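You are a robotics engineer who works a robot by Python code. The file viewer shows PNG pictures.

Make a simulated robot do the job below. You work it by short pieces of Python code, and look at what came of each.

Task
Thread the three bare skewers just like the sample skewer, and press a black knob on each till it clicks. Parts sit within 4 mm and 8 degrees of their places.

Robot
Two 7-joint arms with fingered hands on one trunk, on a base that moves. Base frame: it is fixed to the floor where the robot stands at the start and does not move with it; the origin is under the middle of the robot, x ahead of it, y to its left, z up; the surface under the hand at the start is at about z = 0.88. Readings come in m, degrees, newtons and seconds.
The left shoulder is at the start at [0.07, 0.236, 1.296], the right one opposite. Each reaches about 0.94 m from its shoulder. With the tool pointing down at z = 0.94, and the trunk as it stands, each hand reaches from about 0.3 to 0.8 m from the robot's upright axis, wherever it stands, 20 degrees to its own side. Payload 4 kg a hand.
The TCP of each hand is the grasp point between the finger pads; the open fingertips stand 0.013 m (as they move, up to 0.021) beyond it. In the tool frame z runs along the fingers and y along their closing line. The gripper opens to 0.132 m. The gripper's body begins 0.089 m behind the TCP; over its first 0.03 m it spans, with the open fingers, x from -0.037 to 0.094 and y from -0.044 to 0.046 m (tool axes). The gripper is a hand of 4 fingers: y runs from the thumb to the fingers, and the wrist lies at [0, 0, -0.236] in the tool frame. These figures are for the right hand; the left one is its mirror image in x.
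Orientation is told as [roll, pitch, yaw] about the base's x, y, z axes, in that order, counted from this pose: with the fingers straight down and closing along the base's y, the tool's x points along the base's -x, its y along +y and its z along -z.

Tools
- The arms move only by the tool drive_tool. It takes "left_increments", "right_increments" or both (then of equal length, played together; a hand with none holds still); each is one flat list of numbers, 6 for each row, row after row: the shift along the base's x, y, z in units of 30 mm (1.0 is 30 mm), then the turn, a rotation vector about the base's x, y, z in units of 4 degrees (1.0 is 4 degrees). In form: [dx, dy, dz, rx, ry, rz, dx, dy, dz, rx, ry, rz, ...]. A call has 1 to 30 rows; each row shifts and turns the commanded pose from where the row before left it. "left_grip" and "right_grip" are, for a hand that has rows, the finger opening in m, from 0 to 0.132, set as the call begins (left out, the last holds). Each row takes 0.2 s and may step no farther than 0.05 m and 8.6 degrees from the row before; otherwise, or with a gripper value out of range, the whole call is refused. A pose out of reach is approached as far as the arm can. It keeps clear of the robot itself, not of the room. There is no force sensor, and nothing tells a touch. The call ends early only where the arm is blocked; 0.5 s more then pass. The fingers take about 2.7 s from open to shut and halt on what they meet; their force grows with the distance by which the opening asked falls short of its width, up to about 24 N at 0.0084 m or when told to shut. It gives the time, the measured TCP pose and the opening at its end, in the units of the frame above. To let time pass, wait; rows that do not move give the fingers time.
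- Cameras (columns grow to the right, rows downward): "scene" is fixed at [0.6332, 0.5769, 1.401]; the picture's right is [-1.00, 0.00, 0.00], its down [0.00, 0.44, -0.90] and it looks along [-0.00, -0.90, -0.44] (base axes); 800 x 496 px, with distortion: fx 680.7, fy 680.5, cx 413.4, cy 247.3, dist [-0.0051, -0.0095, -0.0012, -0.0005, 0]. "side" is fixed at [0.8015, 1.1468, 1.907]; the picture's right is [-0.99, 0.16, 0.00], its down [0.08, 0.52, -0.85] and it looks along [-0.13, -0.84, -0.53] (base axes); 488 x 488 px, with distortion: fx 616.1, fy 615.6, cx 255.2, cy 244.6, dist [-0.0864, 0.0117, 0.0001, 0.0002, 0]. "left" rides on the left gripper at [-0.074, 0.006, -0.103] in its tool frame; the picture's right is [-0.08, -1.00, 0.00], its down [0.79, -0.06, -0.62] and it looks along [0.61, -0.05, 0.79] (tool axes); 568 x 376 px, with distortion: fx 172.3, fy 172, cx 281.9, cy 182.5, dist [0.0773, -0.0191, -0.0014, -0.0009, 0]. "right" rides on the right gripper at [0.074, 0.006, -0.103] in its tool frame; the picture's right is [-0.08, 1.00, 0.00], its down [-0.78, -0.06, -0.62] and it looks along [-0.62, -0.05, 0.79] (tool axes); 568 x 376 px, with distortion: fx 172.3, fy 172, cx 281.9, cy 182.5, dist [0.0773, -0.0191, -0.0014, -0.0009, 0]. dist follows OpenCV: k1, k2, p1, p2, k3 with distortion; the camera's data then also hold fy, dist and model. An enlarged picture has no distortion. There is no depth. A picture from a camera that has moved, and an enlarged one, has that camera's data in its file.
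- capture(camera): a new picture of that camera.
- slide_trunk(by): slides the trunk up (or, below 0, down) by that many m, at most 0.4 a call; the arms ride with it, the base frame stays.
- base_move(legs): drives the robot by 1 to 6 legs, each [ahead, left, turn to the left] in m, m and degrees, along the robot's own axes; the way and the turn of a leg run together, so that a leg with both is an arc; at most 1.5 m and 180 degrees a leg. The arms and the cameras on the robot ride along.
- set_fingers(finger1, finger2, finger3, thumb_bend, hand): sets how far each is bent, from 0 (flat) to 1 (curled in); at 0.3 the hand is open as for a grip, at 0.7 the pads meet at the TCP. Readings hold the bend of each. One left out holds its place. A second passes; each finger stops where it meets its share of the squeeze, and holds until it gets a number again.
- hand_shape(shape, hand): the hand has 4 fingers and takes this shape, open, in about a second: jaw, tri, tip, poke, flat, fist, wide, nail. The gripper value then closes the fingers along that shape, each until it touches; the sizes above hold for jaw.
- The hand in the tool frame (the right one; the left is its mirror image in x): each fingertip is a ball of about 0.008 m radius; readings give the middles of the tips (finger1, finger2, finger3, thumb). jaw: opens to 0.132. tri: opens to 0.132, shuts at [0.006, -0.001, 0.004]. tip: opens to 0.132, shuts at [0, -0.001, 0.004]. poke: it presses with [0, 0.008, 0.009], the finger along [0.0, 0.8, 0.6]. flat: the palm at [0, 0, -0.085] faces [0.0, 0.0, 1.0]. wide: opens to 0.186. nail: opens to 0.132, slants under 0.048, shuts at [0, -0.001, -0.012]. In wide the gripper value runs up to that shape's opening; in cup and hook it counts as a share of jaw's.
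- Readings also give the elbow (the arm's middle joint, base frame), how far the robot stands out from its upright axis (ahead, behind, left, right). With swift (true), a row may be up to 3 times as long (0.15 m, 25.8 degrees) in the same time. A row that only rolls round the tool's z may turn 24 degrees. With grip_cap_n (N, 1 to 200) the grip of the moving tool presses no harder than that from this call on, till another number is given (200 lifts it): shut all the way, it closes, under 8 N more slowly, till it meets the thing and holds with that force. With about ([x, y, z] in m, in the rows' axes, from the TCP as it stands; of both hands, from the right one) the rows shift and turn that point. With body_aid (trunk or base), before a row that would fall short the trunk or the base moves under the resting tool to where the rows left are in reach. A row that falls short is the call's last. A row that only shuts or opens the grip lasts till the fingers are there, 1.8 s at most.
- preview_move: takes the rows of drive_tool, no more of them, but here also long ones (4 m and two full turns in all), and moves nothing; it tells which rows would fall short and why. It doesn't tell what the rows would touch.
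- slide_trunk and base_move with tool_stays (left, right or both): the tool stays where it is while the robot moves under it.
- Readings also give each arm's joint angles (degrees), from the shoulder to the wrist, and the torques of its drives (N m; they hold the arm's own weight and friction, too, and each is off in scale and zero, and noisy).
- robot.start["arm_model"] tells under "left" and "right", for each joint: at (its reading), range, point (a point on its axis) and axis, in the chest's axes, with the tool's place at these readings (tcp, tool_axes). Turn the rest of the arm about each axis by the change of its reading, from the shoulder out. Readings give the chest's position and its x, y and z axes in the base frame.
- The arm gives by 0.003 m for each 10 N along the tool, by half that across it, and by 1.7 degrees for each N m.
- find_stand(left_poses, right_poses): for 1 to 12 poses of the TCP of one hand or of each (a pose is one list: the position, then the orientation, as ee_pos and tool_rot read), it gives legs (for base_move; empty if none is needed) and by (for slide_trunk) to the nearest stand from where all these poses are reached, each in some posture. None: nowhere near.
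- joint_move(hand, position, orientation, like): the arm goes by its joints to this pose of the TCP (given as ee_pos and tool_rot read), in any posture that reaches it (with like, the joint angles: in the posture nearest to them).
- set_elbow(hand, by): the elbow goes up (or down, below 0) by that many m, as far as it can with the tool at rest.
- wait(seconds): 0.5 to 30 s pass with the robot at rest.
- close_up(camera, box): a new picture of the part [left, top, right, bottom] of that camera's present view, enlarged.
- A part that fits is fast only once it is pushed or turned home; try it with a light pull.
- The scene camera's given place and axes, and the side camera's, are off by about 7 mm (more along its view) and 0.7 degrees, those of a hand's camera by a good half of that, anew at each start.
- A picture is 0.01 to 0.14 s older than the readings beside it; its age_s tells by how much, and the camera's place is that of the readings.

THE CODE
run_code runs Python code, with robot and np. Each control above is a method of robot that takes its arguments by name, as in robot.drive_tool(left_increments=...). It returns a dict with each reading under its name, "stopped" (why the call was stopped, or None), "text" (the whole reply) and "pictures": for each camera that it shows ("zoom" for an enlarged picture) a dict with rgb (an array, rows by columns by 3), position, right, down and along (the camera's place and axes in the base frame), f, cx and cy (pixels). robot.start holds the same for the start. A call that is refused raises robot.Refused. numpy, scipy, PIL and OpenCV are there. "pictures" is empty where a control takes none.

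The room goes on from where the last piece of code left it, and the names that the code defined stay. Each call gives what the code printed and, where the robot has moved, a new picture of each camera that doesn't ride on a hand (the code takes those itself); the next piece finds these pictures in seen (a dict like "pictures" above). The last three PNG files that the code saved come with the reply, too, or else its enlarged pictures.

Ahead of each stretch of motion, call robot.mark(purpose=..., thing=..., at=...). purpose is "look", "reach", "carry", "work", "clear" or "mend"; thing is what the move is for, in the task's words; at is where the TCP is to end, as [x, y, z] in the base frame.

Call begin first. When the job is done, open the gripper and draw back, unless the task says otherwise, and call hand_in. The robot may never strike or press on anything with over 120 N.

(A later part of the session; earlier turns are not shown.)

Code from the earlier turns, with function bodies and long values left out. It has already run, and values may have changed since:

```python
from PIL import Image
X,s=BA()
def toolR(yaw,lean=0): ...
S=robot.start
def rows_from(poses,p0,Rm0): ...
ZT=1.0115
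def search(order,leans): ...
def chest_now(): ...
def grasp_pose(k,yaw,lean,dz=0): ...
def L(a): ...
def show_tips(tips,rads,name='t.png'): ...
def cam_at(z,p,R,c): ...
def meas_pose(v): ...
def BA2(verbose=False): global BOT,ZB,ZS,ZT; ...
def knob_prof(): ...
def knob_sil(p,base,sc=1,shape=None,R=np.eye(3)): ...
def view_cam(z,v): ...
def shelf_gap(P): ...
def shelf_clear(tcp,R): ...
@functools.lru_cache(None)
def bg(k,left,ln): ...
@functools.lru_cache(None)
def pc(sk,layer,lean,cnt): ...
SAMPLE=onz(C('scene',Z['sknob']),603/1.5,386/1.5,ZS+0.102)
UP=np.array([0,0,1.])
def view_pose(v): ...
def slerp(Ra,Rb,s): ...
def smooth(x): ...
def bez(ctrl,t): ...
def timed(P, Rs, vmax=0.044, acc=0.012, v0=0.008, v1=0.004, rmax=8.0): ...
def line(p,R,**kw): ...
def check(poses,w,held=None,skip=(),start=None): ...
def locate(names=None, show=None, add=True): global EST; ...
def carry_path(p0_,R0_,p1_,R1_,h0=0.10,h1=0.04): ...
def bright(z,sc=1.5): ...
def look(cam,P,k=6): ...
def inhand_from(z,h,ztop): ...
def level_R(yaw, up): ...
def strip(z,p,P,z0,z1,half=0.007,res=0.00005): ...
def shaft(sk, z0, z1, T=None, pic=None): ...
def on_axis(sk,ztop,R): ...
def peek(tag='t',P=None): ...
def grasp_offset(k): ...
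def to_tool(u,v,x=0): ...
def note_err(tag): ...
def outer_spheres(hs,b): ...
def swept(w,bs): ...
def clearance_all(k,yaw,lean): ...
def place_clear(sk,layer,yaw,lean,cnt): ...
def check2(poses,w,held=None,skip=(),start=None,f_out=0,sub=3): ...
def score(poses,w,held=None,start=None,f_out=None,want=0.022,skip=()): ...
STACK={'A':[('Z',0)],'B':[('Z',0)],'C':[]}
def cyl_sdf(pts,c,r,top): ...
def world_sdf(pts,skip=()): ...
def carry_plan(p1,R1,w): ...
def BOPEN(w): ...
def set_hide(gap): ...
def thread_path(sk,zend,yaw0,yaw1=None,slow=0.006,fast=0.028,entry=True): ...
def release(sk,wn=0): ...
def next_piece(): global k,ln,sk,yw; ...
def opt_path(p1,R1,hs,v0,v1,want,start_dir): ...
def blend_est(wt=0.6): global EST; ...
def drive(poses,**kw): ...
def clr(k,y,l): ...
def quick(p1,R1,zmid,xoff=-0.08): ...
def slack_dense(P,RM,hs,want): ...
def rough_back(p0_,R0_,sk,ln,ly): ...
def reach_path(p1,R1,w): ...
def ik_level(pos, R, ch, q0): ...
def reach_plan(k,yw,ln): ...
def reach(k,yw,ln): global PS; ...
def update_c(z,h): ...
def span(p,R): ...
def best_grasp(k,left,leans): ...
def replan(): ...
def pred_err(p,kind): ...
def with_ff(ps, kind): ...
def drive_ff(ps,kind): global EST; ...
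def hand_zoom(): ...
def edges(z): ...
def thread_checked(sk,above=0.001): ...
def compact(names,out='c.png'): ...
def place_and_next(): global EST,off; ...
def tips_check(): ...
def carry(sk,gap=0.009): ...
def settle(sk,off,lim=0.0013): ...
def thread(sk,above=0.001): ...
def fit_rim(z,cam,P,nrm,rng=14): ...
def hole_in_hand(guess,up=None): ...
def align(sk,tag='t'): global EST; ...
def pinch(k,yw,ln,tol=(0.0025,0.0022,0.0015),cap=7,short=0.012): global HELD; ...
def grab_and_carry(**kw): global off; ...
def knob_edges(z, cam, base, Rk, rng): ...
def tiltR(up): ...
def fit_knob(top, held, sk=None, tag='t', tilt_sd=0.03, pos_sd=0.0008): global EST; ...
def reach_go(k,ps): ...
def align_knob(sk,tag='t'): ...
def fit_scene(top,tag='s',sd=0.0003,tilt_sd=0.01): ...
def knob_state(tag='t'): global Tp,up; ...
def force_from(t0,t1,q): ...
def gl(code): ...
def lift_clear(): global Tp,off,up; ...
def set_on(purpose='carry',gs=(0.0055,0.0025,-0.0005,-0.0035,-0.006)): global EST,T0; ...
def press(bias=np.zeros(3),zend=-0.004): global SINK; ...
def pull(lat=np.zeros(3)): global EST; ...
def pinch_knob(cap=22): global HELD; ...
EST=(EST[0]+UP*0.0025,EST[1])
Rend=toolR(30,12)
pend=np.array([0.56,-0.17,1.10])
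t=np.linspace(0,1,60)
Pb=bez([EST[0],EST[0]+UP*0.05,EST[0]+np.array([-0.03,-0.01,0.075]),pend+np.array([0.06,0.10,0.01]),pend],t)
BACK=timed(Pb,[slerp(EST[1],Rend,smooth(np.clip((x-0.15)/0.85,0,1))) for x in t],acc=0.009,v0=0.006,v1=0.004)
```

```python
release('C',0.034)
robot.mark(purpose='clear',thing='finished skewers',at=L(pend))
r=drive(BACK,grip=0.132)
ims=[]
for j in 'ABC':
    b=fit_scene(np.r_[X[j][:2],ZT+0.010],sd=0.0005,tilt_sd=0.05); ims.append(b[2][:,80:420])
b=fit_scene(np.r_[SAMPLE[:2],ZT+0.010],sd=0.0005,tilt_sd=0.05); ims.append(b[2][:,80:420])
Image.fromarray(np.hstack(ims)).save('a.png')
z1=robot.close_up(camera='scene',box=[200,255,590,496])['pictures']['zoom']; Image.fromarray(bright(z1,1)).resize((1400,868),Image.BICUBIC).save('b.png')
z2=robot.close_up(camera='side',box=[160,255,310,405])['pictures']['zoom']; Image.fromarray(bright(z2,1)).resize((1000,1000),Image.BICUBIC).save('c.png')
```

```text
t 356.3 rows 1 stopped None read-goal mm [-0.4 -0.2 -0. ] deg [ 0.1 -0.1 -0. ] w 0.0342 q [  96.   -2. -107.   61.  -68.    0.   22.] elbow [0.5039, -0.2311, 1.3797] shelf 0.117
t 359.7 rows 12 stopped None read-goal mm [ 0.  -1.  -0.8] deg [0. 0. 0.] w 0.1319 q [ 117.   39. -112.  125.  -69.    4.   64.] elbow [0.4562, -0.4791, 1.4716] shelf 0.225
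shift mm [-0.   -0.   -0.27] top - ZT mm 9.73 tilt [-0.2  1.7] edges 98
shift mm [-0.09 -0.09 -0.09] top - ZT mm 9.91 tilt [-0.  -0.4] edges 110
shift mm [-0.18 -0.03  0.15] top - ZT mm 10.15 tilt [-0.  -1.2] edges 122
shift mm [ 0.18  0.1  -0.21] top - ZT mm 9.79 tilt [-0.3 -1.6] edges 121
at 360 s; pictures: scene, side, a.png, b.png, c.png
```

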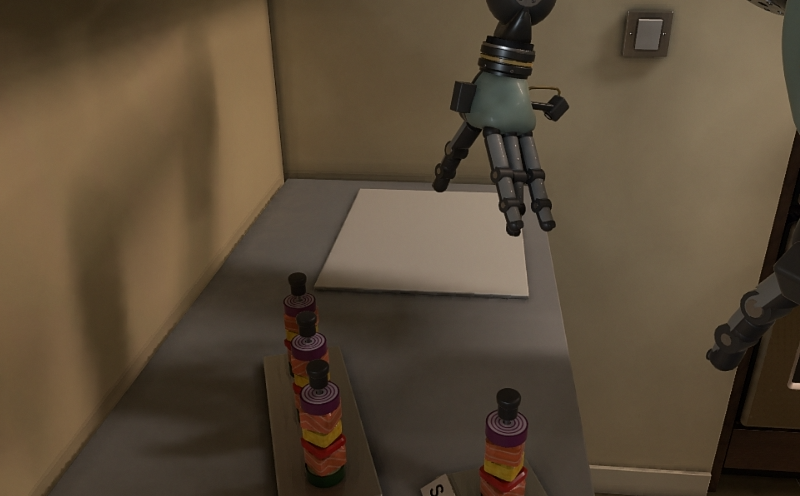

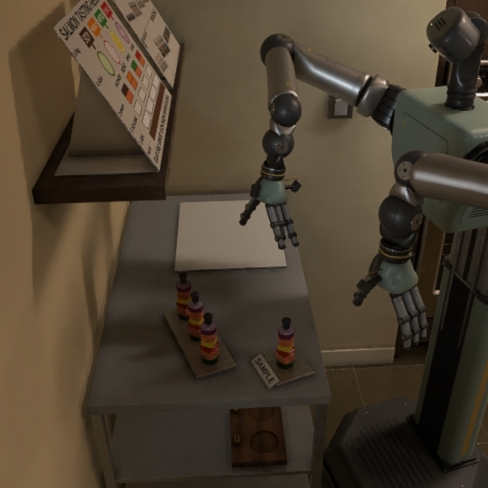

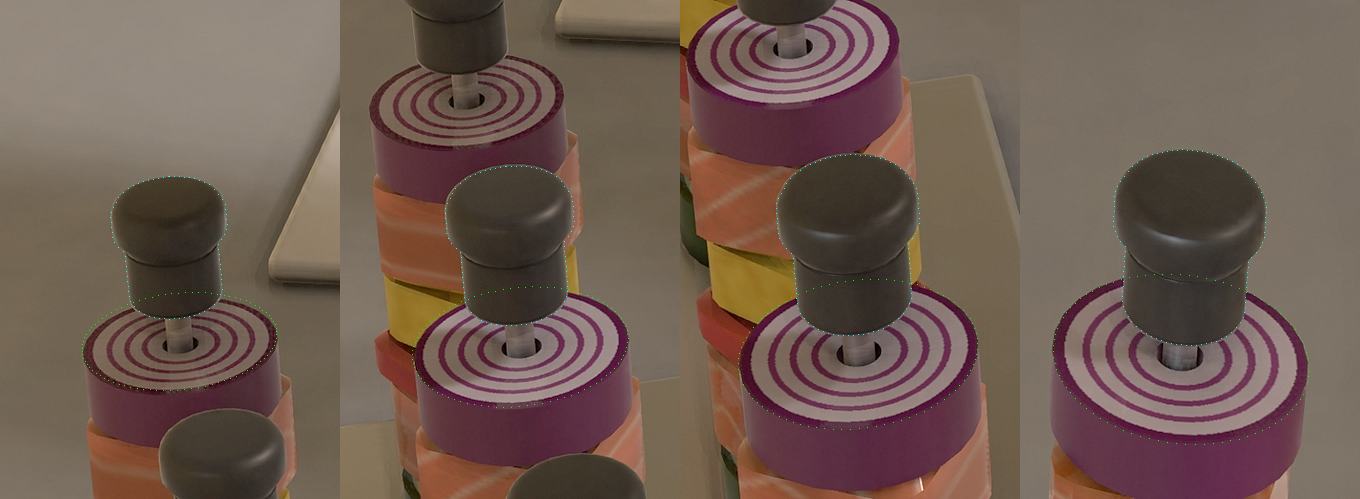

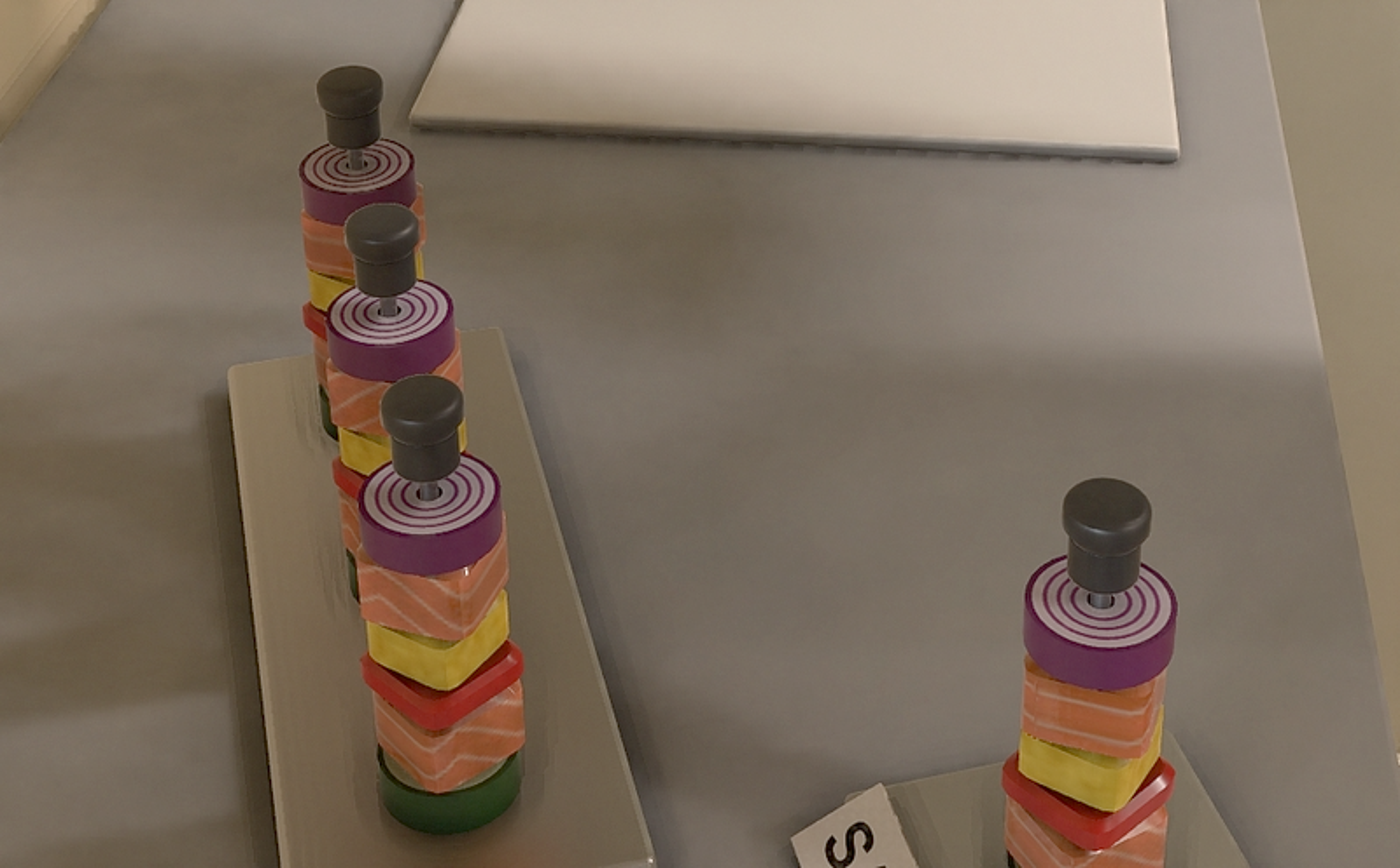

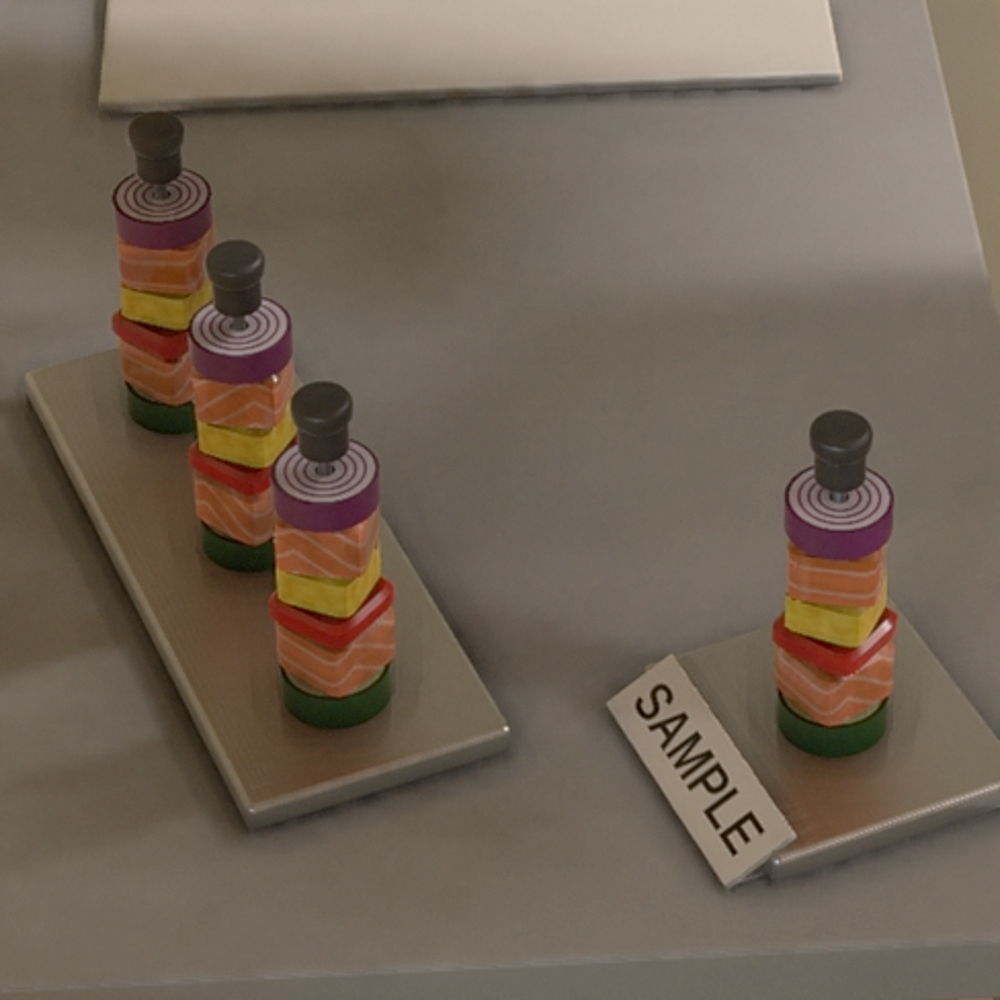

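Request:
hand_in()

```text
Handed in.
```

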